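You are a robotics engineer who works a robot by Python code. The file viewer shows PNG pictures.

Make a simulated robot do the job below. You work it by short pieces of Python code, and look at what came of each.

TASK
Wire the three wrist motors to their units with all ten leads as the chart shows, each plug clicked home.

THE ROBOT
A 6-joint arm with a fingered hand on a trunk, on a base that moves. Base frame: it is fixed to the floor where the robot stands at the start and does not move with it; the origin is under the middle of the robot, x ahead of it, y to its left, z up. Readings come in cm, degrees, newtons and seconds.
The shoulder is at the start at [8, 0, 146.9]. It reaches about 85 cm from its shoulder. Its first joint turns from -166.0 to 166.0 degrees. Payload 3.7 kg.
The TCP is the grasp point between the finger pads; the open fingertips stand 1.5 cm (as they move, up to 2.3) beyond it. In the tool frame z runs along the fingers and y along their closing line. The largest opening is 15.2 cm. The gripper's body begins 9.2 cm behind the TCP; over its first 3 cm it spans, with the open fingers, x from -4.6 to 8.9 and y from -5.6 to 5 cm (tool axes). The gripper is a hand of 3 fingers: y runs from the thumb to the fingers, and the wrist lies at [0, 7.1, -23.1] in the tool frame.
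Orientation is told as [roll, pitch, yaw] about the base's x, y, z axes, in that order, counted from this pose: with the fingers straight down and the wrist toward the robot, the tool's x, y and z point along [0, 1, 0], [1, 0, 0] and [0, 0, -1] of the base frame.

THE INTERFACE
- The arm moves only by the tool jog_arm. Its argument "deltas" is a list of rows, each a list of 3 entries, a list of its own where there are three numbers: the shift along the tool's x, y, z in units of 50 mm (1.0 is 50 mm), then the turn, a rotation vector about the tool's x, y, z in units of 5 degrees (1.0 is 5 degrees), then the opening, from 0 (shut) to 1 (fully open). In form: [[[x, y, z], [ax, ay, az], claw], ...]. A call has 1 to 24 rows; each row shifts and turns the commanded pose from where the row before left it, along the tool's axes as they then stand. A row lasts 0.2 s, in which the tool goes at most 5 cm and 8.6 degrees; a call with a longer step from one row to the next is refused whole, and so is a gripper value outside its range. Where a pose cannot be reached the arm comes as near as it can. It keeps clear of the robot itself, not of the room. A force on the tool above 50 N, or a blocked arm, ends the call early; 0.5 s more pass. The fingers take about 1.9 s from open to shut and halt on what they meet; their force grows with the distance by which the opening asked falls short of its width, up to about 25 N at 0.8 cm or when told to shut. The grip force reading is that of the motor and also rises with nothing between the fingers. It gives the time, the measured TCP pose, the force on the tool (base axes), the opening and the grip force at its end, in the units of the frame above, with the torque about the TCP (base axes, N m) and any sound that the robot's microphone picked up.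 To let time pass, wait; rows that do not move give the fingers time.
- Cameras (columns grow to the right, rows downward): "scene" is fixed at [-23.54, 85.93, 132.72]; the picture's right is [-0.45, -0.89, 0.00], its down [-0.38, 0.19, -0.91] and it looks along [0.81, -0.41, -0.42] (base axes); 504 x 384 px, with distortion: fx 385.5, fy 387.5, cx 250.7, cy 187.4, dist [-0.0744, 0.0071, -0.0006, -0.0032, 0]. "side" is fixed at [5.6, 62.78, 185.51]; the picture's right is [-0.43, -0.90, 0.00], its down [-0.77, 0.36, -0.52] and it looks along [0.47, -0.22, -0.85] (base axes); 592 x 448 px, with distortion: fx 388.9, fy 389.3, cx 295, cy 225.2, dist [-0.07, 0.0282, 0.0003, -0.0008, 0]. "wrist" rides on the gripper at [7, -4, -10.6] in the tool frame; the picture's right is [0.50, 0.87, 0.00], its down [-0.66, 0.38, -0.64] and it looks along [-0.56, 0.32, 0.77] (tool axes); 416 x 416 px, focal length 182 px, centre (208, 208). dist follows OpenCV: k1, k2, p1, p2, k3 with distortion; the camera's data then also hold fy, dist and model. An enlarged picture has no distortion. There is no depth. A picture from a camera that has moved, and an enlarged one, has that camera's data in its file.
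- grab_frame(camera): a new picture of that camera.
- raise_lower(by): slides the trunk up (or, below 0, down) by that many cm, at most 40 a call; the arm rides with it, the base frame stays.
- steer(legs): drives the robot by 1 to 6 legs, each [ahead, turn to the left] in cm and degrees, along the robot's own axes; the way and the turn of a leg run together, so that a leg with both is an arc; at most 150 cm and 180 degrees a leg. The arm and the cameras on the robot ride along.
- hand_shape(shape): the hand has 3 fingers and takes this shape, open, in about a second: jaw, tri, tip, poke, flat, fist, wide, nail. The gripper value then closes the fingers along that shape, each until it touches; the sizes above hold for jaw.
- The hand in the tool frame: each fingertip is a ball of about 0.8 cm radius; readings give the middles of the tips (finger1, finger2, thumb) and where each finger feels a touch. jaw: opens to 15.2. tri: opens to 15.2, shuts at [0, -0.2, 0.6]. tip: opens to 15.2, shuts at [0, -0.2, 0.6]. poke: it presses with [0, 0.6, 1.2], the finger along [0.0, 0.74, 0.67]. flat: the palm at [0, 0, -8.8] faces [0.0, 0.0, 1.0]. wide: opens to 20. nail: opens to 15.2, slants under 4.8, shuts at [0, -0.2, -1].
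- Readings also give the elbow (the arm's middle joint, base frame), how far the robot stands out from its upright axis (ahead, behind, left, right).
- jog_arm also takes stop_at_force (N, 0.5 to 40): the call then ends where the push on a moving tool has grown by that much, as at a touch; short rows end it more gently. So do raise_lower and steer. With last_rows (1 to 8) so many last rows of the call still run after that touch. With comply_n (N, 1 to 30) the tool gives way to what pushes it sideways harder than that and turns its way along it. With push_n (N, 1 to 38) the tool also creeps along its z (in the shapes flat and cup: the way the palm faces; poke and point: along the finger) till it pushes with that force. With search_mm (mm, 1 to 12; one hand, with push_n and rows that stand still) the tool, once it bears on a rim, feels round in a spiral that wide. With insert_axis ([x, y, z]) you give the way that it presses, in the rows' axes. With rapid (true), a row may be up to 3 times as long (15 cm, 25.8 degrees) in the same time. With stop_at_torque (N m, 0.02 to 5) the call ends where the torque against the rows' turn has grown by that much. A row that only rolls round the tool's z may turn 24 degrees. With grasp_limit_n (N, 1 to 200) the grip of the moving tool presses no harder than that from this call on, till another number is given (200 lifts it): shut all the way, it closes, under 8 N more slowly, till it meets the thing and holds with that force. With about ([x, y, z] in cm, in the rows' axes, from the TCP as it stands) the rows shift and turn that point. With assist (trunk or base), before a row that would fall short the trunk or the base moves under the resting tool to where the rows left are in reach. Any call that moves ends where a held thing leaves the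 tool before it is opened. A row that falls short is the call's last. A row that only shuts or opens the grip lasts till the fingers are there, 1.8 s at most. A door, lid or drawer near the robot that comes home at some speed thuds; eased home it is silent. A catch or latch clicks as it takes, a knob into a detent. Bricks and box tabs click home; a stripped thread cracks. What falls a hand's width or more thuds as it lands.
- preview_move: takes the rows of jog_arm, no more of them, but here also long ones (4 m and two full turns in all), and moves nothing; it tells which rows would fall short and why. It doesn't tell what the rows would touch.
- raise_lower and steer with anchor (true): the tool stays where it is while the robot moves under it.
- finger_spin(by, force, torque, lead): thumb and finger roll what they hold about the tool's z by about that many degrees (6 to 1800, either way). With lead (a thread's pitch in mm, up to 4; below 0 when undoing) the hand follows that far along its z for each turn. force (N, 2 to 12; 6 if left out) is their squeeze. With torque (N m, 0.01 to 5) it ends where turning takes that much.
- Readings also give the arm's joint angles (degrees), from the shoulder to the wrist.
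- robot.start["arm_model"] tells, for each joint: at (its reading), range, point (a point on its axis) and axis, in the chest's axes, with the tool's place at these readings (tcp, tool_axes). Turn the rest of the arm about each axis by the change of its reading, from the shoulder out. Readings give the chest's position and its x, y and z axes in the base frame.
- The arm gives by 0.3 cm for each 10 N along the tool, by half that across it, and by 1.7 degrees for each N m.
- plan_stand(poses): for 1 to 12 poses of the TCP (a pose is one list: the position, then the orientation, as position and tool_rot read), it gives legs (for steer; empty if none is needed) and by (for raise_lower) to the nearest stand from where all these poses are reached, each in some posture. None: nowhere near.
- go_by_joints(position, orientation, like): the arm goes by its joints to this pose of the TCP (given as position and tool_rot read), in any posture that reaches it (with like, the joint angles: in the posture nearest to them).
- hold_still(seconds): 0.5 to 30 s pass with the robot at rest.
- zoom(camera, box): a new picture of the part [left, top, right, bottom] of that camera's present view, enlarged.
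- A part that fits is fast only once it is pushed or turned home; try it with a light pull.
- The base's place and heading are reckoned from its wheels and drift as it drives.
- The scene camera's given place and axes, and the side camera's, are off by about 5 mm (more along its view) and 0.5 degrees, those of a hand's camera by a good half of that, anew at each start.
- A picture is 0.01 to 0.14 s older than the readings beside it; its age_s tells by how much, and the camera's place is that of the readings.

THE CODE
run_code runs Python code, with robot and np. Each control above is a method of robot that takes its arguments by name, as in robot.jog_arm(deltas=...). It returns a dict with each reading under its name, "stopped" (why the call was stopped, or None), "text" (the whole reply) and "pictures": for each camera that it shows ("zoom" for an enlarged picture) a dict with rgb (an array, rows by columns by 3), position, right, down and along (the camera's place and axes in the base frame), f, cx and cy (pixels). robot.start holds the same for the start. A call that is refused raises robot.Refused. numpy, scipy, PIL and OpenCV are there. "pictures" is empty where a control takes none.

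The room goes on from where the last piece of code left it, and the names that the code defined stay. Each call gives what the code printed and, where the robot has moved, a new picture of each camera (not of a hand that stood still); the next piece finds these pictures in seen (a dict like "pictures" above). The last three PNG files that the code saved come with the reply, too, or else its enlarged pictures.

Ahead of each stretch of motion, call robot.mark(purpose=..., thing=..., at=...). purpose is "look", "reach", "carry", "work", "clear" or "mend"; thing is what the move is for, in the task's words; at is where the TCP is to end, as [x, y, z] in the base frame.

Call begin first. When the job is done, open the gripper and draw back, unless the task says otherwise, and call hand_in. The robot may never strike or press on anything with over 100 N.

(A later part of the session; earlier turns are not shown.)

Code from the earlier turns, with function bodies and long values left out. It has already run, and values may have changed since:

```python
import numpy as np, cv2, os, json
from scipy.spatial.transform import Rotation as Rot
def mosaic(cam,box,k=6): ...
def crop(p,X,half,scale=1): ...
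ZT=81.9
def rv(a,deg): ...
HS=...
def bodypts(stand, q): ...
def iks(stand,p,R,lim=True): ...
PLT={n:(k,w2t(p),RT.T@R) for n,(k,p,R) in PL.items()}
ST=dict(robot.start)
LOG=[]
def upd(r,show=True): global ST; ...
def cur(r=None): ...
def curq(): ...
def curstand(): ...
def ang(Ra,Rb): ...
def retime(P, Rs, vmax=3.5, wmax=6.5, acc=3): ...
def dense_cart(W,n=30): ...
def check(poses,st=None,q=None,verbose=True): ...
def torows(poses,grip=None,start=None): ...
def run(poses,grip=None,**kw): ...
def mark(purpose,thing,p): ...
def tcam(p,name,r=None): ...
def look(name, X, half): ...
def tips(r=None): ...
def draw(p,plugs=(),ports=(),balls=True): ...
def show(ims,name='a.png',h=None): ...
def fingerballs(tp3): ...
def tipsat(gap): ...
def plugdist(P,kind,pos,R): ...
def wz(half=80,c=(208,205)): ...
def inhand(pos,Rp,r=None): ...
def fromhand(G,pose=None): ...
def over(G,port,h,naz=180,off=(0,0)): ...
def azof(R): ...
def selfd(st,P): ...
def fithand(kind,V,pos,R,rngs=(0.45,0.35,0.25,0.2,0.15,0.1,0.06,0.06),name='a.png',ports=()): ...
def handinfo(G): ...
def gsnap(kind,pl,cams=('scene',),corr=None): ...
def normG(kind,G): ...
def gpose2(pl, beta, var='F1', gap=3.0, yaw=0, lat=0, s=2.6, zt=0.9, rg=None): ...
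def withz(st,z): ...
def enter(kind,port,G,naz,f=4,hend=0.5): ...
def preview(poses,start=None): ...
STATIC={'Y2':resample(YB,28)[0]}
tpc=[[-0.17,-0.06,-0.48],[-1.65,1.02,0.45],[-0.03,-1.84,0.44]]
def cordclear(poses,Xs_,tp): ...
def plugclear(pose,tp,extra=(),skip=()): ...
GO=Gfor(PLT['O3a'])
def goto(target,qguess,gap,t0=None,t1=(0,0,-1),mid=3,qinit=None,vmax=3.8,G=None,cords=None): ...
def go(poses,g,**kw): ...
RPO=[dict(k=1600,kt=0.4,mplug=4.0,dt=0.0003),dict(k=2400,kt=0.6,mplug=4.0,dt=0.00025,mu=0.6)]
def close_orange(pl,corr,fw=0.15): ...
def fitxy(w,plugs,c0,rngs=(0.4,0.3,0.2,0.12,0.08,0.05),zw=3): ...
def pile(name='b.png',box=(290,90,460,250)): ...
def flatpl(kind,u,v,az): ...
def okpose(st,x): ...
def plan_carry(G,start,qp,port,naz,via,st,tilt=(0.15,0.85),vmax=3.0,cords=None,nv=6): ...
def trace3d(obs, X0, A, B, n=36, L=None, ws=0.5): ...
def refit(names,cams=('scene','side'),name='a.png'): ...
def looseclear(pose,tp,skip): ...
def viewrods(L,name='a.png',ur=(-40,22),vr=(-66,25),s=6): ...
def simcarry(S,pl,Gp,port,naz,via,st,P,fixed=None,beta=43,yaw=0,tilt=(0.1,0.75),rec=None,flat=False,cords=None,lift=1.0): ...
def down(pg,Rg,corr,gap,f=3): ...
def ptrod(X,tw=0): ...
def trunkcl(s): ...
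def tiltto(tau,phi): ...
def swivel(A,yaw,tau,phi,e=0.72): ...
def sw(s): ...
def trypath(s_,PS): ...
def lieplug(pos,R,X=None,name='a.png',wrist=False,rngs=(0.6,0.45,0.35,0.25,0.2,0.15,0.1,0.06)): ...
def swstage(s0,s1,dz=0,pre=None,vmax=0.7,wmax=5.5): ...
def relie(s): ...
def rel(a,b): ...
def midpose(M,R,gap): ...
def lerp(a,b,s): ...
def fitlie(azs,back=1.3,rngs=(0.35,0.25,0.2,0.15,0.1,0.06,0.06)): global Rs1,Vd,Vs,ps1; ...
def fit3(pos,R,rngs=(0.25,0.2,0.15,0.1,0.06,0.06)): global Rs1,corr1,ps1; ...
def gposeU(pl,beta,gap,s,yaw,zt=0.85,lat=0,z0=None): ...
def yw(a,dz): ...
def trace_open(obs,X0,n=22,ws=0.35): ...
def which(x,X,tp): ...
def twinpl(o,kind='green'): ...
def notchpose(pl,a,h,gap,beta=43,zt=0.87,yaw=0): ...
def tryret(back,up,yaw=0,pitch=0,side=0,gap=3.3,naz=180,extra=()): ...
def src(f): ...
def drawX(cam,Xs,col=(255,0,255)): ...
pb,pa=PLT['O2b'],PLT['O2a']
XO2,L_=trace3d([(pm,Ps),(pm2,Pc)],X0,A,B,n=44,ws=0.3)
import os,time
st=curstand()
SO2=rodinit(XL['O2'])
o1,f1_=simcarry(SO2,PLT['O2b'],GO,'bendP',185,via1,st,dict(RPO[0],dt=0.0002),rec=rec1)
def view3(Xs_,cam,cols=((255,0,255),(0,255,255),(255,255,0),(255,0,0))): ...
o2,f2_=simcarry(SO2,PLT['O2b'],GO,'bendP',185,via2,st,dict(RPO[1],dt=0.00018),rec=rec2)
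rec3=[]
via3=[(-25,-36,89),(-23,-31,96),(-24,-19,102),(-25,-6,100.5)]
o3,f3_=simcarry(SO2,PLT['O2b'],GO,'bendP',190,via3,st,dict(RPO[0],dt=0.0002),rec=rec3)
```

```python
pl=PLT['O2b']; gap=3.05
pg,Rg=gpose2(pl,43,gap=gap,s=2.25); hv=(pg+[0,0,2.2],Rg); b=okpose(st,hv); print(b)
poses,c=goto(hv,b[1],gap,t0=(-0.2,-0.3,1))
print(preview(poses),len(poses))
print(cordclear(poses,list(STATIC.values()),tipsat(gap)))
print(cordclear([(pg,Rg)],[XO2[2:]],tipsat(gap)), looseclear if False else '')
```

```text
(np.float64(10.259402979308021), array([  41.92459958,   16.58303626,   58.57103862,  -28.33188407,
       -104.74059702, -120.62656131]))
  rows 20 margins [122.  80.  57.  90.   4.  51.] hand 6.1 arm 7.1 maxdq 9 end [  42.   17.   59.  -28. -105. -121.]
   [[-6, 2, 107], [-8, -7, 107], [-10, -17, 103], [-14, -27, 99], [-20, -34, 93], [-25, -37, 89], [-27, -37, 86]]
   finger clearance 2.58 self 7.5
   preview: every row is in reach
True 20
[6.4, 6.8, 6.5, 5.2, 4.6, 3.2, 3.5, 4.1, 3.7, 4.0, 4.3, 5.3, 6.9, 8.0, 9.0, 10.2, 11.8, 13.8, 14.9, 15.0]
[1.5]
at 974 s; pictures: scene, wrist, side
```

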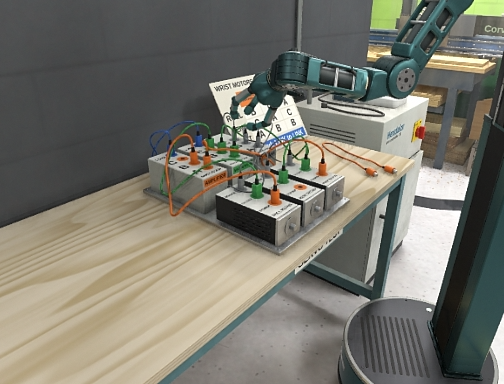

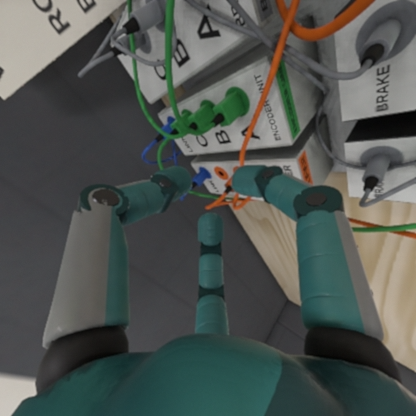

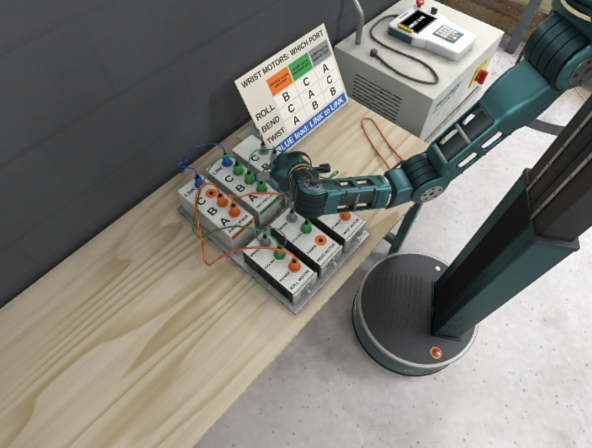

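```python
B_=np.vstack([fingerballs(tipsat(gap)),HS]); P_=B_[:,:3]@Rg.T+pg
print('twin clearance',min(float((x-B_[:,3]).min()) for x in plugdist(P_,'orange',pa[1],pa[2])))
mark('reach','orange lead for the BEND motor',pg)
r=go(poses,gap/15.2)
w=tcam(mosaic('wrist',[130,120,290,280],k=3),'wrist')
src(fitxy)
corr=fitxy(w,[pl],np.array([-0.3,-0.3,0])); print(corr)
```

```text
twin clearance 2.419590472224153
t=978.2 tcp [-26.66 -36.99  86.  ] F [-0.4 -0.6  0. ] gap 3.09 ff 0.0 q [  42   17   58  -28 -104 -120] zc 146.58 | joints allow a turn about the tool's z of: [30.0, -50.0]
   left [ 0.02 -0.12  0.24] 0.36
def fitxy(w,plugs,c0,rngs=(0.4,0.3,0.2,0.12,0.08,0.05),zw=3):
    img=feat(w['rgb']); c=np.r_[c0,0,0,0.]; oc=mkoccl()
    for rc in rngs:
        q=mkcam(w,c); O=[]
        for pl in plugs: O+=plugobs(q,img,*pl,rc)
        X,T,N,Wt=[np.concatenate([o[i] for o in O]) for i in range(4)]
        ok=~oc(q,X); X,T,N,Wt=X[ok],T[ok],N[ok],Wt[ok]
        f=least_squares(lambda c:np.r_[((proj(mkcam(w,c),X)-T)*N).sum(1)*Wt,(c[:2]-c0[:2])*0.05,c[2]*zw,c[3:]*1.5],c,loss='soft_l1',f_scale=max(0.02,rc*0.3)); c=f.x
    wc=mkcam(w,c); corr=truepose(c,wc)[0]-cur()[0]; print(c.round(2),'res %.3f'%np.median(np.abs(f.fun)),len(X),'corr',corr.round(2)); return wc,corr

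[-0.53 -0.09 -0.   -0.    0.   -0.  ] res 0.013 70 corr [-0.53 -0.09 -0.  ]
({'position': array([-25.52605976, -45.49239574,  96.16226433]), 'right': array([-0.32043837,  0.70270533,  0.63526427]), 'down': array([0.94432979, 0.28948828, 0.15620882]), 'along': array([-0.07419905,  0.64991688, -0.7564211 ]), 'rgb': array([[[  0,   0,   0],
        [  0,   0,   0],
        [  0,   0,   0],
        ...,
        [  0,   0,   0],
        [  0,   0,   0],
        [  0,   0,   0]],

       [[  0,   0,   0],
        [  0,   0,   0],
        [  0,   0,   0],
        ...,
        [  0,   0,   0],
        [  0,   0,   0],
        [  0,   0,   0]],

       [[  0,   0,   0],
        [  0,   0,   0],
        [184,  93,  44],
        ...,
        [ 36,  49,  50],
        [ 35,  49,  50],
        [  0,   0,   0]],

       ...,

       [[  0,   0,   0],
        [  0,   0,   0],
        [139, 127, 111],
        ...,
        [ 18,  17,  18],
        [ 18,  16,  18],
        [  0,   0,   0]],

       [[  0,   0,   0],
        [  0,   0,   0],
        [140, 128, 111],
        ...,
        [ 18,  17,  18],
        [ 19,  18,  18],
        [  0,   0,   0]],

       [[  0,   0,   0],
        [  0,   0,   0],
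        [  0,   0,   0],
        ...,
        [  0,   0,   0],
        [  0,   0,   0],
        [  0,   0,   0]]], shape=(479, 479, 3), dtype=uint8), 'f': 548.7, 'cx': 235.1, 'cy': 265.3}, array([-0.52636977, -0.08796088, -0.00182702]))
at 978 s; pictures: scene, wrist, side, 3757_zoom.png, 3758_zoom.png, 3759_zoom.png
```

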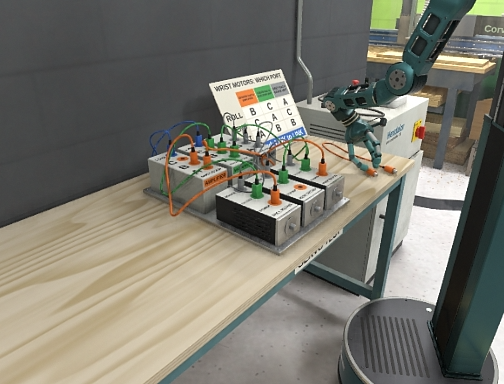

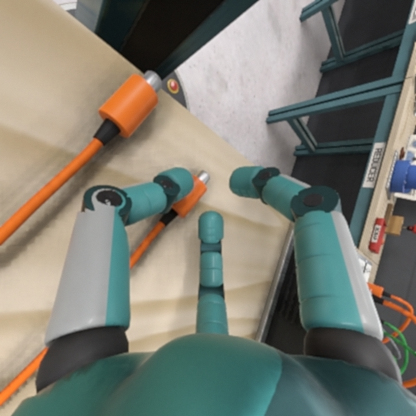

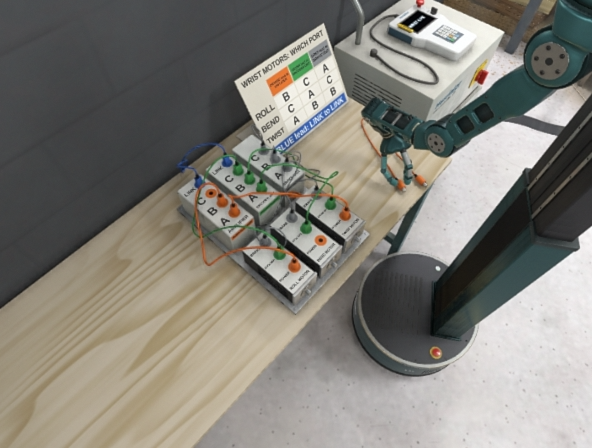

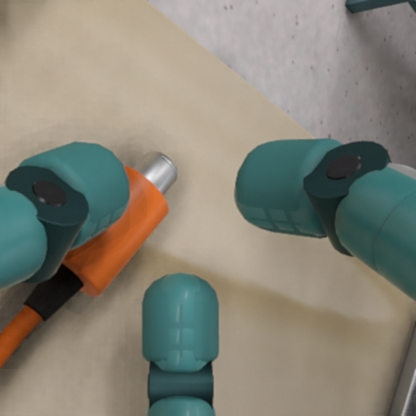

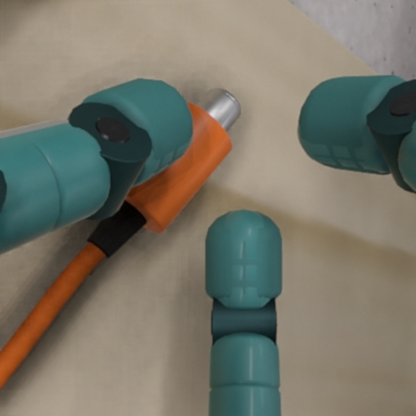

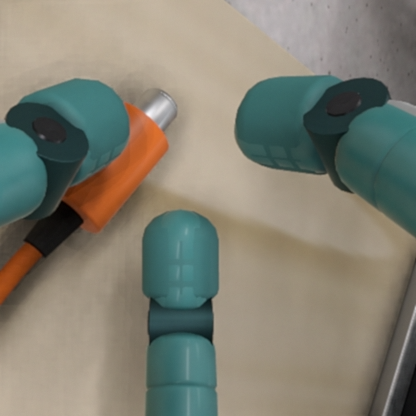

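```python
wc,corr=corr
show([draw(wc,[pl],[],False)]+[draw(crop(look(cm,pl[1]-1.5*pl[2][:,2],6),pl[1]-1.5*pl[2][:,2],100,2),[pl],[],False) for cm in ('scene','side')],h=480)
T=tips()+corr; print(((T-pl[1])@pl[2]).round(2))
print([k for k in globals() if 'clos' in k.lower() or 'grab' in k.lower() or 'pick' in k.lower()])
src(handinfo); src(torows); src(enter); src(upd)
```

```text
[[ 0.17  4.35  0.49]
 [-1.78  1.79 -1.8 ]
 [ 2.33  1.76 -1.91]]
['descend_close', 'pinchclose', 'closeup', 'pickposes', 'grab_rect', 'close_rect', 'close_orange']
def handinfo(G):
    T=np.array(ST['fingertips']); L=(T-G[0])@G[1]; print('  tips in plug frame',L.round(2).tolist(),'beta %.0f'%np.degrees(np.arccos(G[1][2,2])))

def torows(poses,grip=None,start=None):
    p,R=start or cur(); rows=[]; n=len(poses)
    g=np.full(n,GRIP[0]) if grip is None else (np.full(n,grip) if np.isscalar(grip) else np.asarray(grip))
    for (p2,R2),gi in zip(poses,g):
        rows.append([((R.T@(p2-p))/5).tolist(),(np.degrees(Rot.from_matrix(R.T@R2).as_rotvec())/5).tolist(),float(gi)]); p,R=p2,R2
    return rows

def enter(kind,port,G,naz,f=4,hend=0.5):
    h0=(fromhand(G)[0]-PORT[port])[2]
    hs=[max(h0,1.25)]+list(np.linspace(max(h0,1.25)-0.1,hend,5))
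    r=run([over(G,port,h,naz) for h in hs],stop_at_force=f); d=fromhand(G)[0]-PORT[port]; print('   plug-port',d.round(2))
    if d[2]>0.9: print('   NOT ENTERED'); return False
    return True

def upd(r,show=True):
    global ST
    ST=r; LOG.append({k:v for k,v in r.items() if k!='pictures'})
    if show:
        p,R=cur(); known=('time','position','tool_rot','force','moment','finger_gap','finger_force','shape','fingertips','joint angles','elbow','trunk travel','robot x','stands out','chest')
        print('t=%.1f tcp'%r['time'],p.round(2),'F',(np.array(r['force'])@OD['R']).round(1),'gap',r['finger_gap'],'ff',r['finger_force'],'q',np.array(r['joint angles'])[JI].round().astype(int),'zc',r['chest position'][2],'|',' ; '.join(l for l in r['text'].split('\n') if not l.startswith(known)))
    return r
at 978 s; pictures: a.png
```

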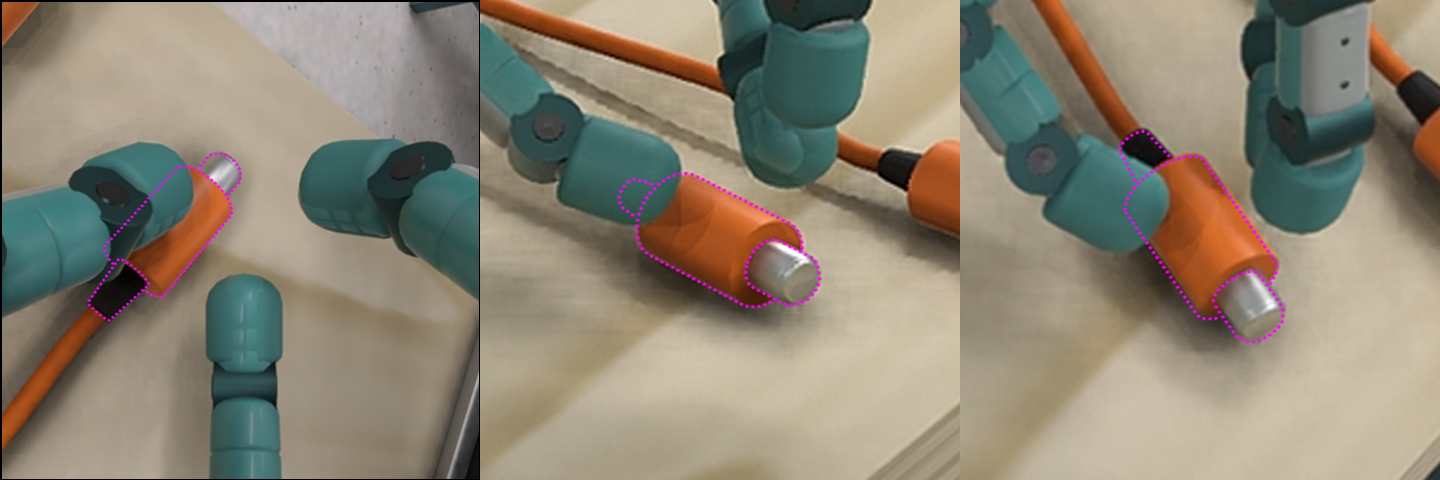

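```python
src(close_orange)
T=down(pg,Rg,corr,gap); print(((T-pl[1])@pl[2]).round(2))
w=tcam(mosaic('wrist',[130,120,290,280],k=3),'wrist'); wc,corr2=fitxy(w,[pl],corr)
print((((tips()+corr2)-pl[1])@pl[2]).round(2))
show([draw(wc,[pl],[],False)]+[draw(crop(look(cm,pl[1]-1.5*pl[2][:,2],6),pl[1]-1.5*pl[2][:,2],100,2),[pl],[],False) for cm in ('scene','side')],h=480)
```

```text
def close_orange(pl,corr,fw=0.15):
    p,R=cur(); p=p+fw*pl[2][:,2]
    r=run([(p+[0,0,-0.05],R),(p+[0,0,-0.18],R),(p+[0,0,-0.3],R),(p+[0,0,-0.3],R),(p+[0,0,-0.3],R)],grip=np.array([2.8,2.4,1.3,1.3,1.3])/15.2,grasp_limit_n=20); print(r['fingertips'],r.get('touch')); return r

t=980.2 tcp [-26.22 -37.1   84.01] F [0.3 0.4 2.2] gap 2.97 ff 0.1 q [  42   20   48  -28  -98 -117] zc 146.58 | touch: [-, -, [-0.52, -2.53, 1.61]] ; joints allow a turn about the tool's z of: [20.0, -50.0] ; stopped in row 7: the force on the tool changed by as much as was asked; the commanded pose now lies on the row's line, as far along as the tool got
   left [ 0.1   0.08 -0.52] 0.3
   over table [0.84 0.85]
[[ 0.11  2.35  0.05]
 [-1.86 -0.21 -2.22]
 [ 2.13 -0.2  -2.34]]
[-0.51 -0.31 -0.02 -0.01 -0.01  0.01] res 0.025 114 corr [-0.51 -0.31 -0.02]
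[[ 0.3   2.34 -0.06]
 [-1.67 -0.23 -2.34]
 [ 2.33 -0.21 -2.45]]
at 980 s; pictures: scene, wrist, side, a.png
```

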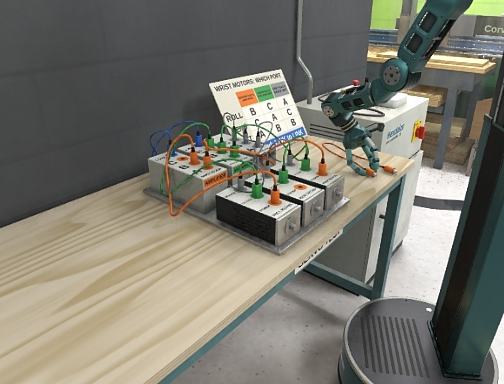

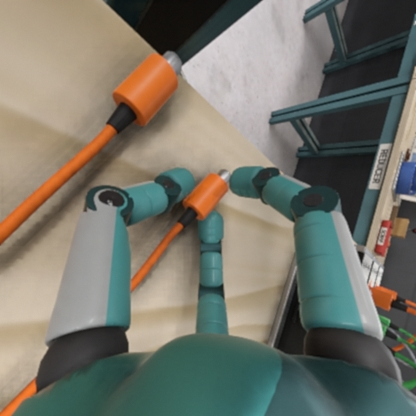

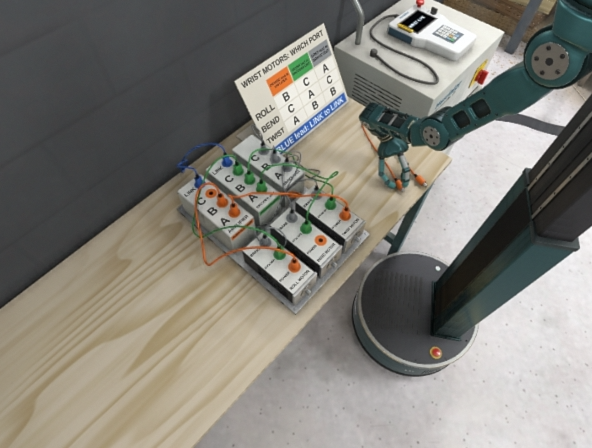

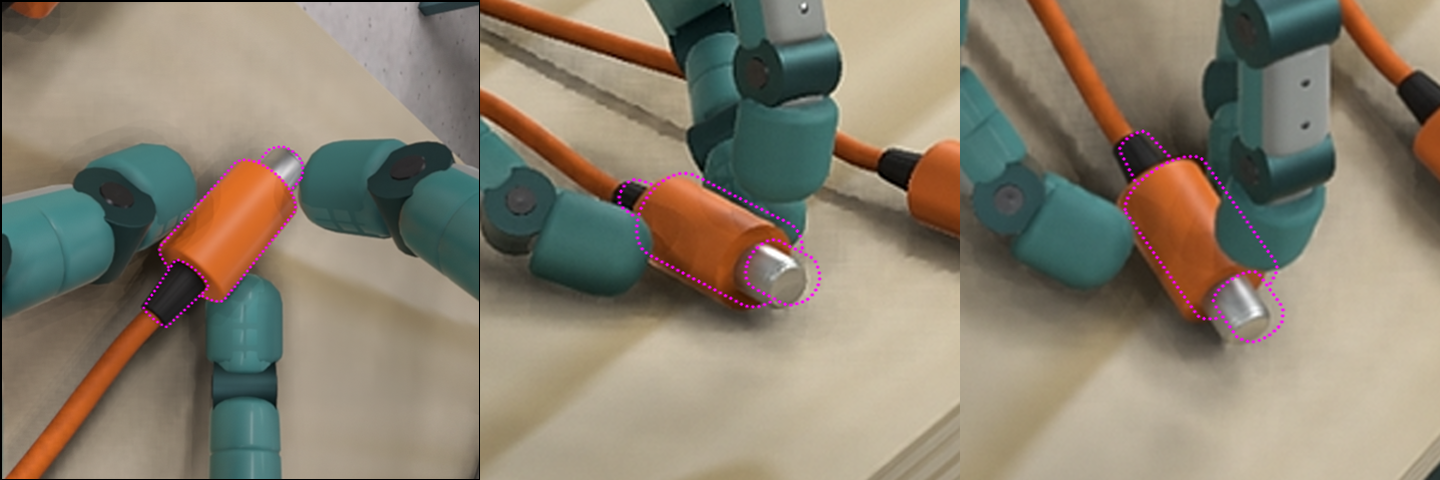

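```python
refit(['O2b'],name='b.png'); pl=PLT['O2b']
wc,corr2=fitxy(w,[pl],corr)
print((((tips()+corr2)-pl[1])@pl[2]).round(2)); print(np.degrees(Rot.from_matrix(gpose2(pl,43,gap=gap,s=2.25)[1]@cur()[1].T).as_rotvec()).round(1))
show([draw(wc,[pl],[],False)],h=480)
```

```text
O2b [-28.32 -35.97  82.95] 153.1 res 0.014 moved [0.15 0.28 0.  ]
[-0.39 -0.08 -0.03 -0.    0.   -0.01] res 0.014 114 corr [-0.39 -0.08 -0.03]
[[ 0.36  2.33 -0.07]
 [-1.69 -0.24 -2.27]
 [ 2.3  -0.22 -2.52]]
[ 0.1  0.2 -2.2]
at 980 s; pictures: b.png, a.png
```

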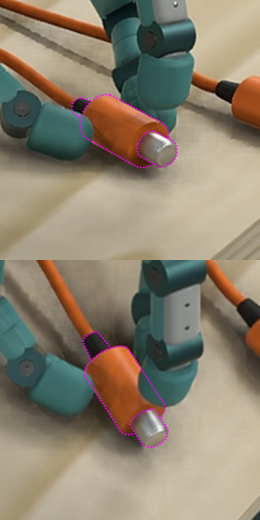

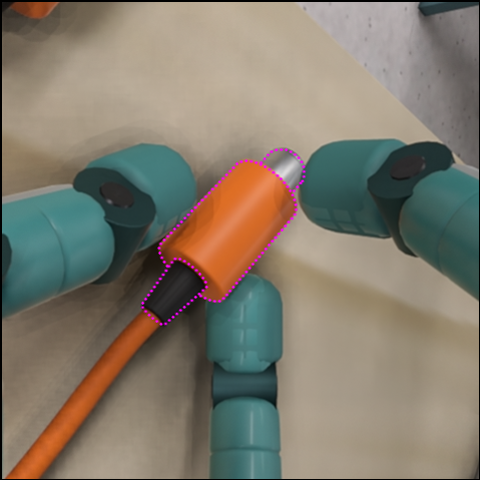

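```python
p,R=cur(); corr=corr2
d=-0.3*pl[2][:,0]+0.12*pl[2][:,2]; R2=rv([0,0,1],-2)@R
ps=[(p+d*0.7+[0,0,-0.0],rv([0,0,1],-1.2)@R),(p+d+[0,0,-0.15],R2),(p+d+[0,0,-0.3],R2),(p+d+[0,0,-0.45],R2),(p+d+[0,0,-0.45],R2),(p+d+[0,0,-0.45],R2)]
r=run(ps,grip=np.array([3.0,2.6,2.2,1.3,1.3,1.3])/15.2,grasp_limit_n=16); print(r['fingertips'],r.get('touch'))
G,V=gsnap('orange',pl,cams=('scene','side'),corr=corr); G=normG('orange',G); handinfo(G)
```

```text
t=981.9 tcp [-26.21 -36.66  83.79] F [-0.1  1.   7.1] gap 2.68 ff 15.8 q [  42   21   45  -27  -98 -115] zc 146.62 | mean force: [-0.14, 0.73, 6.37] ; touch: [[0.55, 0.81, 1.07], [-1.28, 0.43, 0.46], [-0.24, -1.2, 0.4]] ; joints allow a turn about the tool's z of: [10.0, -50.0]
   left [ 0.01 -0.12 -0.23] 0.36
[[0.99, 0.59, 0.08], [-1.59, 0.93, 0.34], [-0.02, -1.62, 0.43]] [[0.55, 0.81, 1.07], [-1.28, 0.43, 0.46], [-0.24, -1.2, 0.4]]
  fit moved [-0.24 -0.12 -0.1 ] [  0.9   0.4 -21.1] res 0.009
  tips in plug frame [[-0.73, 1.57, -1.28], [-1.6, -0.6, -2.46], [1.2, 0.48, -2.35]] beta 42
  tips in plug frame [[-0.12, 1.73, -1.28], [-1.7, 0.01, -2.46], [1.29, 0.02, -2.35]] beta 42
at 982 s; pictures: scene, wrist, side, a.png
```

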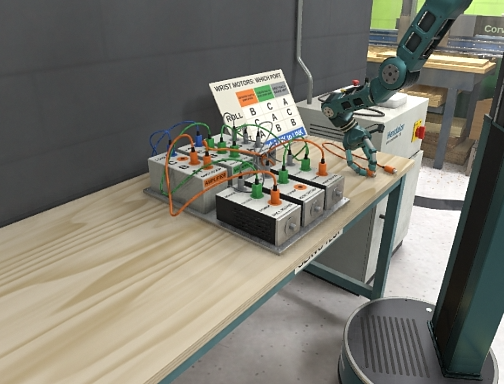

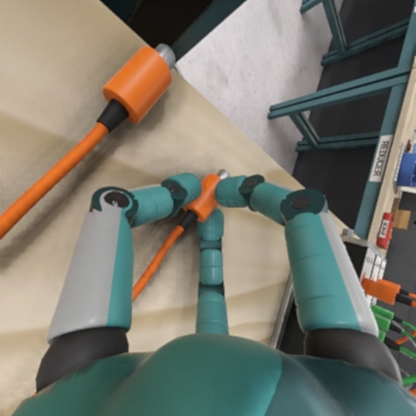

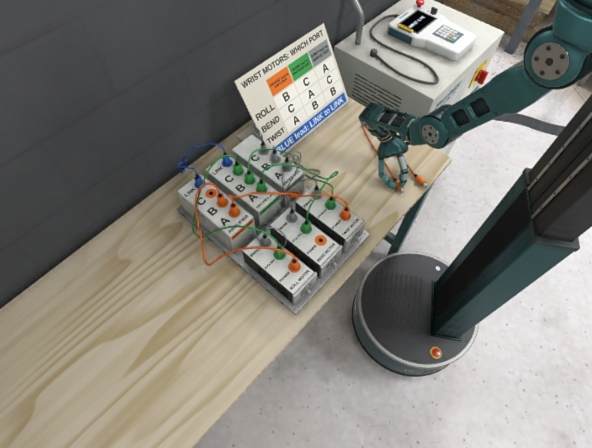

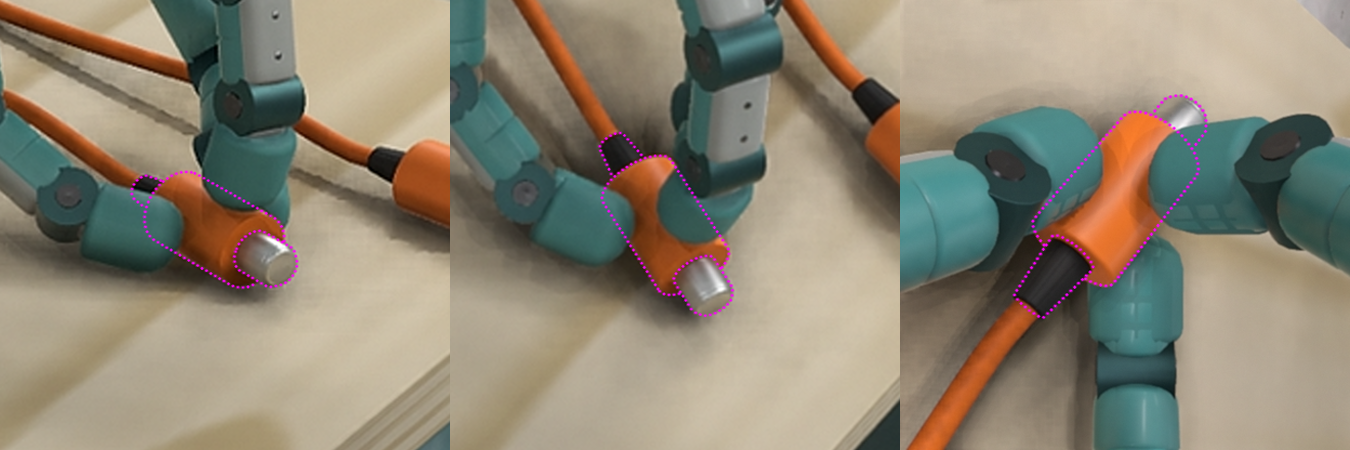

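```python
ps_,Rs_=fromhand(G); G=normG('orange',inhand(ps_-corr,Rs_)); handinfo(G); print(G[0].round(2),GO[0].round(2))
print('touch',((np.array(ST['touch'],float)-G[0])@G[1]).round(2))
for L in LOG:
    if 15<L.get('finger_force',0)<17 and L.get('finger_gap',0)>2.2 and all(t is not None and not isinstance(t,str) for t in L.get('touch',[None])):
        print(L['time'],L['finger_gap'],L['finger_force'],L['fingertips'],L['touch'],np.round(L['force'],1))
naz=190
p,R=cur(); start=(p+[0,0,1.2],R)
Dn,full,c=plan_carry(G,start,curq(),'bendP',naz,[(-25.5,-35.5,89),(-24,-30.5,96),(-24.5,-19,102),(-25,-6,100.5)],curstand(),tilt=(0.1,0.75),vmax=3.0)
print([fromhand(G,x)[0].round().astype(int).tolist() for x in full[::2]])
print(cordclear(full,list(STATIC.values()),ST['fingertips']))
```

```text
tips in plug frame [[0.12, 1.7, -0.97], [-1.46, -0.01, -2.15], [1.53, 0.0, -2.04]] beta 42
[0.39 0.4  1.94] [0.59 0.34 2.47]
touch [[-0.28  0.84 -0.42]
 [-0.87 -0.08 -2.05]
 [ 1.06  0.03 -2.05]]
840.1 2.53 15.3 [[0.64, 0.3, -0.01], [-1.55, 0.92, 0.4], [0.0, -1.87, 0.51]] [[0.2, 0.25, 0.88], [-1.29, 0.34, 0.37], [-0.24, -1.28, 0.47]] [ 0.2 -0.1 -0.4]
897.4 2.77 15.9 [[1.01, 0.66, 0.23], [-1.46, 0.96, 0.41], [0.05, -2.06, 0.45]] [[0.97, -0.06, 1.1], [-1.22, 0.42, 0.09], [-0.07, -1.6, 0.6]] [-0.1 -0.4  5.2]
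902.7 2.37 15.9 [[0.92, 0.49, 0.29], [-1.29, 0.8, 0.42], [-0.02, -2.17, 0.68]] [[0.83, 0.06, 0.95], [-1.01, 0.43, 0.08], [0.02, -1.65, 0.77]] [-0.2 -1.   0.1]
903.5 2.38 15.6 [[0.92, 0.49, 0.29], [-1.29, 0.8, 0.42], [-0.02, -2.17, 0.68]] [[0.84, -0.03, 0.89], [-0.97, 0.4, 0.06], [0.08, -1.64, 0.57]] [-0.6  0.  -0.7]
905.5 2.38 15.8 [[0.91, 0.5, 0.2], [-1.28, 0.66, 0.36], [-0.02, -2.17, 0.68]] [[0.8, -0.01, 0.8], [-0.95, 0.32, 0.11], [-0.01, -1.57, 0.62]] [ 0.  -0.5 -0.5]
907.6 2.43 16.6 [[0.91, 0.5, 0.2], [-1.3, 0.85, 0.47], [-0.02, -2.17, 0.68]] [[0.75, -0.13, 0.99], [-1.02, 0.35, 0.13], [0.02, -1.6, 0.62]] [-1.  -2.4 12.9]
908.7 2.42 16.1 [[0.91, 0.5, 0.2], [-1.3, 0.85, 0.47], [-0.02, -2.17, 0.68]] [[0.85, -0.01, 0.87], [-1.0, 0.47, 0.12], [-0.05, -1.57, 0.63]] [-0.3 -0.4  0.9]
909.4 2.36 16.5 [[0.91, 0.5, 0.2], [-1.31, 0.72, 0.45], [-0.06, -2.18, 0.63]] [[0.71, -0.03, 0.87], [-0.89, 0.38, 0.22], [-0.04, -1.67, 0.71]] [ 0.3  0.  -4.3]
981.9 2.68 15.8 [[0.99, 0.59, 0.08], [-1.59, 0.93, 0.34], [-0.02, -1.62, 0.43]] [[0.55, 0.81, 1.07], [-1.28, 0.43, 0.46], [-0.24, -1.2, 0.4]] [-0.4  0.9  7.1]
  rows 28 margins [112.  61.  30.  82.   5.  42.] hand 6.3 arm 7.4 maxdq 11 end [ -50.    7.   83.  -68. -107.  -45.]
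[[-28, -36, 84], [-27, -36, 85], [-27, -36, 87], [-26, -36, 88], [-25, -35, 91], [-24, -33, 94], [-24, -30, 97], [-24, -26, 99], [-24, -22, 101], [-25, -17, 102], [-25, -11, 102], [-25, -6, 100], [-24, -2, 96], [-23, 0, 93]]
[14.6, 13.7, 12.0, 10.4, 8.9, 7.6, 6.2, 5.2, 4.8, 5.2, 6.2, 6.9, 7.2, 7.8, 6.9, 6.4, 6.5, 6.3, 6.0, 5.6, 5.5, 4.9, 4.7, 5.1, 5.5, 4.7, 4.5, 4.5]
at 982 s; pictures: none, as the robot has not moved
```

```python
print((tips()+corr)[:,2]-ZT)
prev=None
for L in LOG:
    if L.get('finger_force',0)>10 and L.get('finger_gap',0)>2.15 and L.get('finger_gap',0)<3.0 and L['time']>600:
        if prev is None or L['time']-prev>12: print('---')
        prev=L['time']; print(L['time'],L['finger_gap'],L['finger_force'],L['fingertips'],L.get('touch'),np.round(L['force'],1).tolist(),L['position'][2])
```

```text
[2.65036006 0.96092815 0.96134114]
---
671.5 2.17 11.0 [[1.16, 0.62, -1.4], [-1.09, 0.62, -1.38], [-0.03, -1.9, -1.39]] [[1.07, 0.4, -1.11], [-1.08, 0.23, -1.17], [-0.01, -1.57, -1.01]] [3.1, -0.2, 33.4] 81.34
---
789.3 2.79 20.3 [[0.7, 0.37, -0.07], [-1.4, 0.89, 0.23], [0.02, -1.74, 0.36]] [[0.25, 0.27, 0.82], [-1.21, 0.4, 0.33], [-0.34, -1.4, 0.43]] [0.1, -0.2, 5.3] 84.14
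790.6 2.65 14.6 [[0.62, 0.39, -0.11], [-1.53, 0.78, 0.4], [0.02, -1.74, 0.36]] [[0.13, 0.32, 0.79], [-1.2, 0.43, 0.38], [-0.24, -1.45, 0.45]] [0.5, 0.2, -0.4] 87.23
794.0 2.63 18.2 [[0.55, 0.36, -0.15], [-1.4, 0.82, 0.29], [0.02, -1.74, 0.36]] [[0.02, 0.19, 0.84], [-1.19, 0.39, 0.38], [-0.32, -1.32, 0.36]] [-0.3, -0.5, 0.0] 85.25
795.3 2.64 20.5 [[0.55, 0.36, -0.15], [-1.4, 0.82, 0.29], [0.02, -1.74, 0.36]] [[0.25, 0.2, 0.74], [-1.19, 0.37, 0.26], [-0.22, -1.32, 0.39]] [-0.3, -0.9, 0.2] 84.48
802.5 2.7 20.0 [[0.91, 0.53, 0.18], [-1.38, 0.67, 0.36], [-0.07, -2.06, 0.44]] [[0.95, 0.01, 0.98], [-1.05, 0.22, 0.21], [-0.27, -1.49, 0.49]] [-0.2, -0.6, 7.4] 84.18
803.8 2.65 14.3 [[0.68, 0.39, 0.04], [-1.4, 0.85, 0.45], [-0.02, -2.03, 0.38]] [[0.36, -0.06, 0.71], [-1.09, 0.33, 0.36], [-0.35, -1.48, 0.54]] [-0.3, -0.1, 0.1] 87.22
807.7 2.77 14.4 [[0.87, 0.5, 0.24], [-1.55, 0.93, 0.36], [-0.06, -1.83, 0.41]] [[0.6, 0.07, 0.73], [-1.17, 0.45, 0.32], [-0.24, -1.35, 0.36]] [0.2, -0.1, -0.9] 95.14
808.7 2.72 14.3 [[0.87, 0.5, 0.24], [-1.46, 0.9, 0.34], [-0.06, -1.83, 0.41]] [[0.52, 0.05, 0.81], [-1.27, 0.36, 0.28], [-0.32, -1.4, 0.44]] [-1.0, -0.3, -0.6] 93.9
810.7 2.72 24.6 [[0.68, 0.38, 0.07], [-1.42, 0.8, 0.27], [-0.03, -1.76, 0.35]] [[0.74, -0.06, 0.93], [-1.28, 0.41, 0.3], [-0.24, -1.32, 0.39]] [-1.2, -1.8, -0.6] 93.13
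813.0 2.72 24.7 [[0.68, 0.38, 0.07], [-1.42, 0.8, 0.27], [0.11, -1.73, 0.37]] [[0.82, -0.06, 0.98], [-1.17, 0.41, 0.29], [-0.26, -1.28, 0.43]] [-0.5, -0.5, -2.9] 92.4
---
826.0 2.33 19.8 [[0.83, 0.49, 0.23], [-1.41, 0.84, 0.42], [0.1, -1.74, 0.41]] [[0.54, 0.18, 1.1], [-1.17, 0.4, 0.49], [-0.3, -1.43, 0.55]] [-2.5, -1.9, 9.5] 84.24
827.3 2.26 20.3 [[0.46, 0.33, 0.15], [-1.41, 0.84, 0.42], [0.1, -1.74, 0.41]] [[0.3, -0.03, 0.93], [-1.24, 0.42, 0.41], [-0.33, -1.37, 0.49]] [0.4, -0.5, -0.2] 86.88
829.6 2.21 20.3 [[0.45, 0.25, -0.01], [-1.41, 0.84, 0.42], [0.1, -1.74, 0.41]] [[0.16, -0.02, 0.75], [-1.2, 0.4, 0.39], [-0.27, -1.36, 0.55]] [0.1, -0.1, -0.8] 85.35
838.8 2.7 19.9 [[0.66, 0.37, -0.08], [-1.55, 0.92, 0.4], [0.01, -1.79, 0.36]] [[0.28, 0.17, 0.76], [-1.31, 0.49, 0.37], [-0.27, -1.23, 0.5]] [0.0, 0.1, 7.5] 84.1
840.1 2.53 15.3 [[0.64, 0.3, -0.01], [-1.55, 0.92, 0.4], [0.0, -1.87, 0.51]] [[0.2, 0.25, 0.88], [-1.29, 0.34, 0.37], [-0.24, -1.28, 0.47]] [0.2, -0.1, -0.4] 87.25
843.2 2.55 19.7 [[0.49, 0.25, -0.02], [-1.5, 0.87, 0.32], [0.0, -1.72, 0.44]] [[0.13, 0.08, 0.82], [-1.28, 0.39, 0.26], [-0.2, -1.37, 0.36]] [0.2, -0.3, -1.3] 108.74
846.0 2.52 20.1 [[0.6, 0.32, 0.01], [-1.5, 0.87, 0.32], [0.0, -1.72, 0.44]] [[0.3, -0.02, 0.95], [-1.22, 0.38, 0.31], [-0.21, -1.32, 0.41]] [-0.4, -0.7, -0.8] 111.86
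---
897.4 2.77 15.9 [[1.01, 0.66, 0.23], [-1.46, 0.96, 0.41], [0.05, -2.06, 0.45]] [[0.97, -0.06, 1.1], [-1.22, 0.42, 0.09], [-0.07, -1.6, 0.6]] [-0.1, -0.4, 5.2] 95.06
902.7 2.37 15.9 [[0.92, 0.49, 0.29], [-1.29, 0.8, 0.42], [-0.02, -2.17, 0.68]] [[0.83, 0.06, 0.95], [-1.01, 0.43, 0.08], [0.02, -1.65, 0.77]] [-0.2, -1.0, 0.1] 97.78
903.5 2.38 15.6 [[0.92, 0.49, 0.29], [-1.29, 0.8, 0.42], [-0.02, -2.17, 0.68]] [[0.84, -0.03, 0.89], [-0.97, 0.4, 0.06], [0.08, -1.64, 0.57]] [-0.6, 0.0, -0.7] 97.06
905.5 2.38 15.8 [[0.91, 0.5, 0.2], [-1.28, 0.66, 0.36], [-0.02, -2.17, 0.68]] [[0.8, -0.01, 0.8], [-0.95, 0.32, 0.11], [-0.01, -1.57, 0.62]] [0.0, -0.5, -0.5] 96.31
907.6 2.43 16.6 [[0.91, 0.5, 0.2], [-1.3, 0.85, 0.47], [-0.02, -2.17, 0.68]] [[0.75, -0.13, 0.99], [-1.02, 0.35, 0.13], [0.02, -1.6, 0.62]] [-1.0, -2.4, 12.9] 95.55
908.7 2.42 16.1 [[0.91, 0.5, 0.2], [-1.3, 0.85, 0.47], [-0.02, -2.17, 0.68]] [[0.85, -0.01, 0.87], [-1.0, 0.47, 0.12], [-0.05, -1.57, 0.63]] [-0.3, -0.4, 0.9] 95.5
909.4 2.36 16.5 [[0.91, 0.5, 0.2], [-1.31, 0.72, 0.45], [-0.06, -2.18, 0.63]] [[0.71, -0.03, 0.87], [-0.89, 0.38, 0.22], [-0.04, -1.67, 0.71]] [0.3, 0.0, -4.3] 95.64
---
926.5 2.54 25.2 [[0.04, -0.02, -0.54], [-1.7, 0.97, 0.55], [-0.05, -1.97, 0.58]] [[-0.43, -0.3, 0.31], [-1.38, 0.44, 0.46], [-0.21, -1.46, 0.5]] [-1.5, 1.1, 2.7] 84.3
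929.6 2.46 20.9 [[0.09, 0.01, -0.29], [-1.7, 0.97, 0.55], [-0.05, -1.97, 0.58]] [[-0.3, -0.22, 0.49], [-1.35, 0.54, 0.53], [-0.17, -1.54, 0.55]] [-0.5, -0.5, -0.4] 93.46
934.8 2.19 17.2 [[-0.25, -0.06, -0.46], [-1.7, 0.97, 0.55], [-0.03, -1.91, 0.54]] [[-0.6, -0.29, 0.18], [-1.37, 0.44, 0.51], [-0.36, -1.49, 0.62]] [0.5, 0.7, 0.4] 94.78
935.6 2.16 19.4 [[-0.25, -0.06, -0.46], [-1.7, 0.97, 0.55], [-0.03, -1.91, 0.54]] [[-0.58, -0.27, 0.26], [-1.48, 0.46, 0.42], [-0.29, -1.52, 0.59]] [0.3, -0.3, -0.1] 94.27
---
954.5 2.75 24.6 [[-0.07, -0.02, -0.62], [-1.56, 0.88, 0.35], [-0.06, -2.09, 0.34]] [[-0.62, -0.19, 0.23], [-1.23, 0.48, 0.36], [-0.27, -1.52, 0.39]] [-0.3, -0.8, 5.9] 84.15
956.8 2.64 21.7 [[-0.06, 0.02, -0.43], [-1.56, 0.88, 0.35], [0.0, -2.01, 0.46]] [[-0.55, 0.07, 0.59], [-1.29, 0.53, 0.43], [-0.26, -1.55, 0.54]] [-0.3, -0.2, -0.4] 89.4
---
981.9 2.68 15.8 [[0.99, 0.59, 0.08], [-1.59, 0.93, 0.34], [-0.02, -1.62, 0.43]] [[0.55, 0.81, 1.07], [-1.28, 0.43, 0.46], [-0.24, -1.2, 0.4]] [-0.4, 0.9, 7.1] 84.04
at 982 s; pictures: none, as the robot has not moved
```

```python
off=np.array([0,0.1,0.25])
ps=retime(*dense_cart([cur(),(cur()[0]+[0,0,0.8],cur()[1])]+list(full[0:15])),vmax=2.6,wmax=6.5,acc=2.5); ps=[(a+off,b) for a,b in ps]
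c=check(ps); print(len(ps))
if preview(ps):
    mark('carry','orange lead to BEND power',over(G,'bendP',0,naz)[0])
    r=run(ps); print(r['fingertips'],r.get('touch'))
    pm,pm2=pile(box=(270,100,450,260))
```

```text
rows 16 margins [123.  63.  39.  87.   5.  42.] hand 6.0 arm 7.6 maxdq 7 end [ -25.   -3.  108.  -77. -110. -128.]
16
   preview: every row is in reach
t=985.6 tcp [-23.47 -24.31 100.71] F [ 0.4 -0.   0.3] gap 2.5 ff 16.7 q [ -25   -2  107  -77 -110 -128] zc 146.7 | touch: [[0.34, 0.53, 0.8], [-1.34, 0.39, 0.49], [-0.18, -1.31, 0.4]] ; joints allow a turn about the tool's z of: [10.0, -50.0]
   left [-0.1  -0.07  0.31] 0.48
[[0.77, 0.48, 0.08], [-1.42, 0.88, 0.37], [0.05, -1.69, 0.45]] [[0.34, 0.53, 0.8], [-1.34, 0.39, 0.49], [-0.18, -1.31, 0.4]]
at 986 s; pictures: scene, wrist, side, b.png
```

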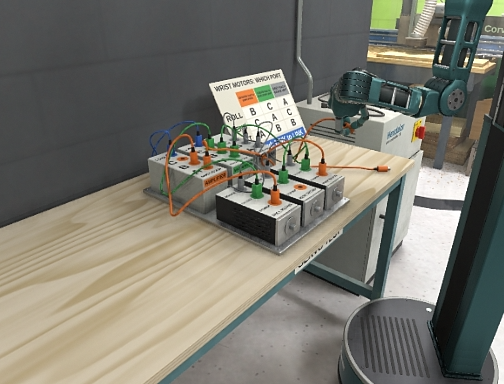

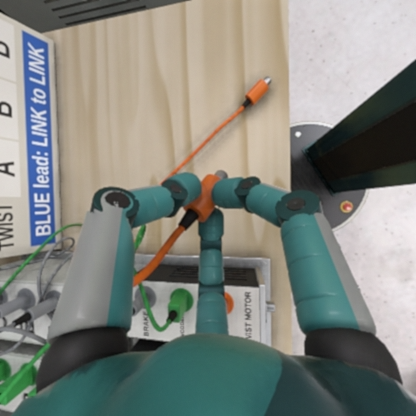

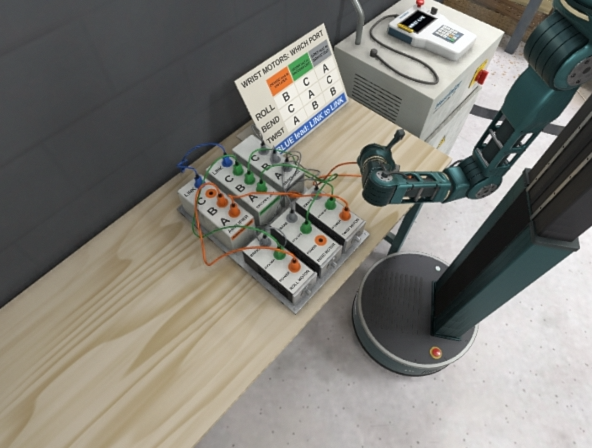

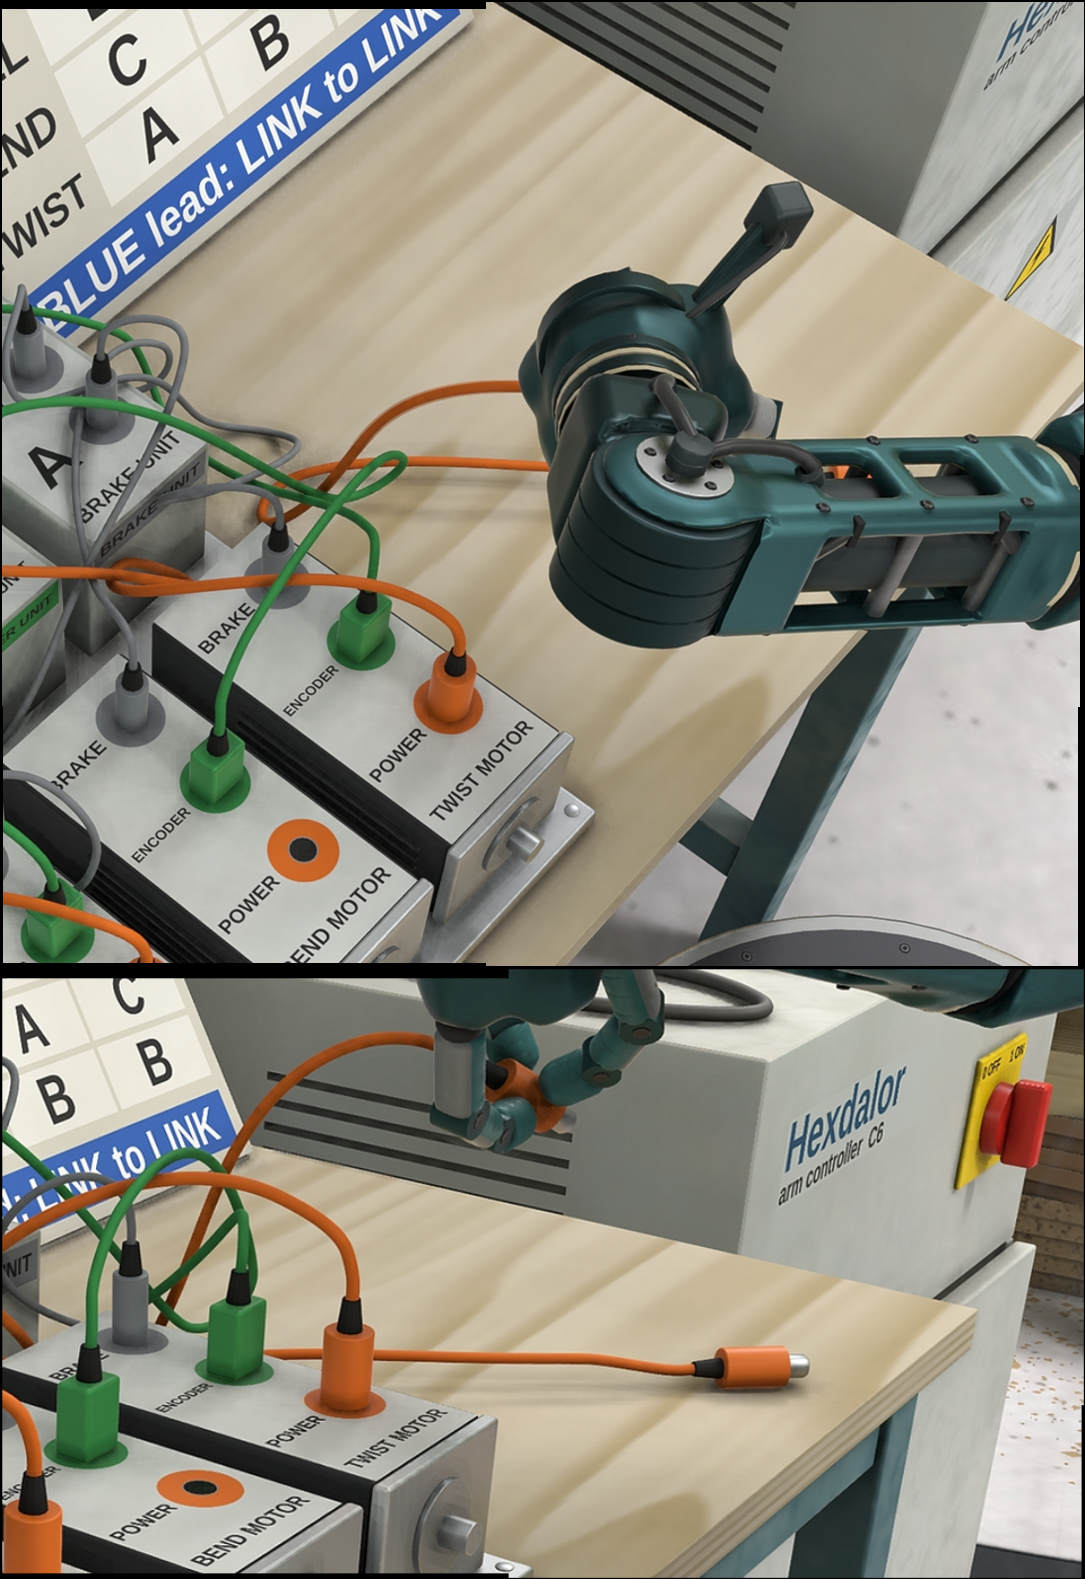

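```python
w=wz(62); w['position']=w['position']
ps_,Rs_=fithand('orange',{'wrist':w},*fromhand(G),name='c.png'); G2_=normG('orange',inhand(ps_,Rs_)); handinfo(G2_); print(G2_[0].round(2),G[0].round(2), ang(G2_[1],G[1]))
PLT.pop('O2b',None); PLT['O2a']=flatpl('orange',-29.8,-44.5,228); refit(['O2a'],cams=('scene',),name='d.png')
Ps=[(520,386),(470,386),(425,394),(390,412),(360,443),(335,480),(305,508),(275,520),(262,508),(272,488),(300,473),(345,464),(420,462),(480,464),(548,466)]
Pb=[(432,1043),(400,1038),(360,1041),(320,1058),(280,1092),(245,1140),(215,1200),(190,1255),(162,1322),(268,1353),(310,1354),(400,1357),(500,1358),(590,1360),(640,1366),(690,1370)]
sc_=pm2['rgb'].shape[1]/pm['rgb'].shape[1]; Pc=[(x*sc_,(y-pm['rgb'].shape[0])*sc_) for x,y in Pb]
pa=PLT['O2a']; a_=fromhand(G2_)
A=(a_[0]-4.65*a_[1][:,2],-a_[1][:,2]); B=(pa[1]-4.65*pa[2][:,2],-pa[2][:,2]); print(A,B)
X0=np.array([A[0],(-15,-22,102),(-11,-22,97),(-8,-20,90),(-6,-18,85),(-6,-20,83),(-10,-25,83),(-18,-33,83),B[0]],float)
XO2,L_=trace3d([(pm,Ps),(pm2,Pc)],X0,A,B,n=44,ws=0.3,L=63); print(L_); print(XO2[::2].round(1).tolist())
show([drawX(pm,[XO2,STATIC['G3']]),drawX(pm2,[XO2,STATIC['G3']])],h=600)
```

```text
fit moved [ 0.02 -0.    0.04] [  3.3   0.  -17.5] res 0.005
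  tips in plug frame [[0.06, 1.45, -1.26], [-1.37, -0.07, -2.08], [1.59, -0.1, -2.06]] beta 39
[0.42 0.39 1.97] [0.39 0.4  1.94] 3.353766579072215
O2a [-29.92 -43.12  82.95] -136.9 res 0.009 moved [-0.12  1.38  0.  ]
(array([-21.56729446, -22.34729776, 101.58829219]), array([0.47572792, 0.71427999, 0.51330988])) (array([-26.52428034, -39.93844031,  82.95      ]), array([ 0.72966798,  0.68380161, -0.        ]))
62.34311347886905
[[-21.6, -22.3, 101.6], [-20.1, -20.4, 103.0], [-17.7, -18.8, 102.8], [-15.4, -18.3, 101.1], [-13.6, -18.4, 98.8], [-12.2, -18.5, 96.3], [-11.2, -18.1, 93.6], [-10.3, -18.1, 90.8], [-9.4, -19.0, 88.3], [-7.0, -19.0, 86.7], [-5.7, -17.6, 84.8], [-6.1, -18.5, 82.3], [-7.0, -21.2, 82.4], [-8.2, -23.7, 83.4], [-10.0, -25.8, 84.0], [-12.2, -27.8, 83.9], [-14.3, -29.7, 83.7], [-16.4, -31.7, 83.6], [-18.7, -33.6, 83.5], [-20.9, -35.4, 83.5], [-23.2, -37.2, 83.4], [-25.5, -39.0, 83.0]]
at 986 s; pictures: c.png, d.png, a.png
```

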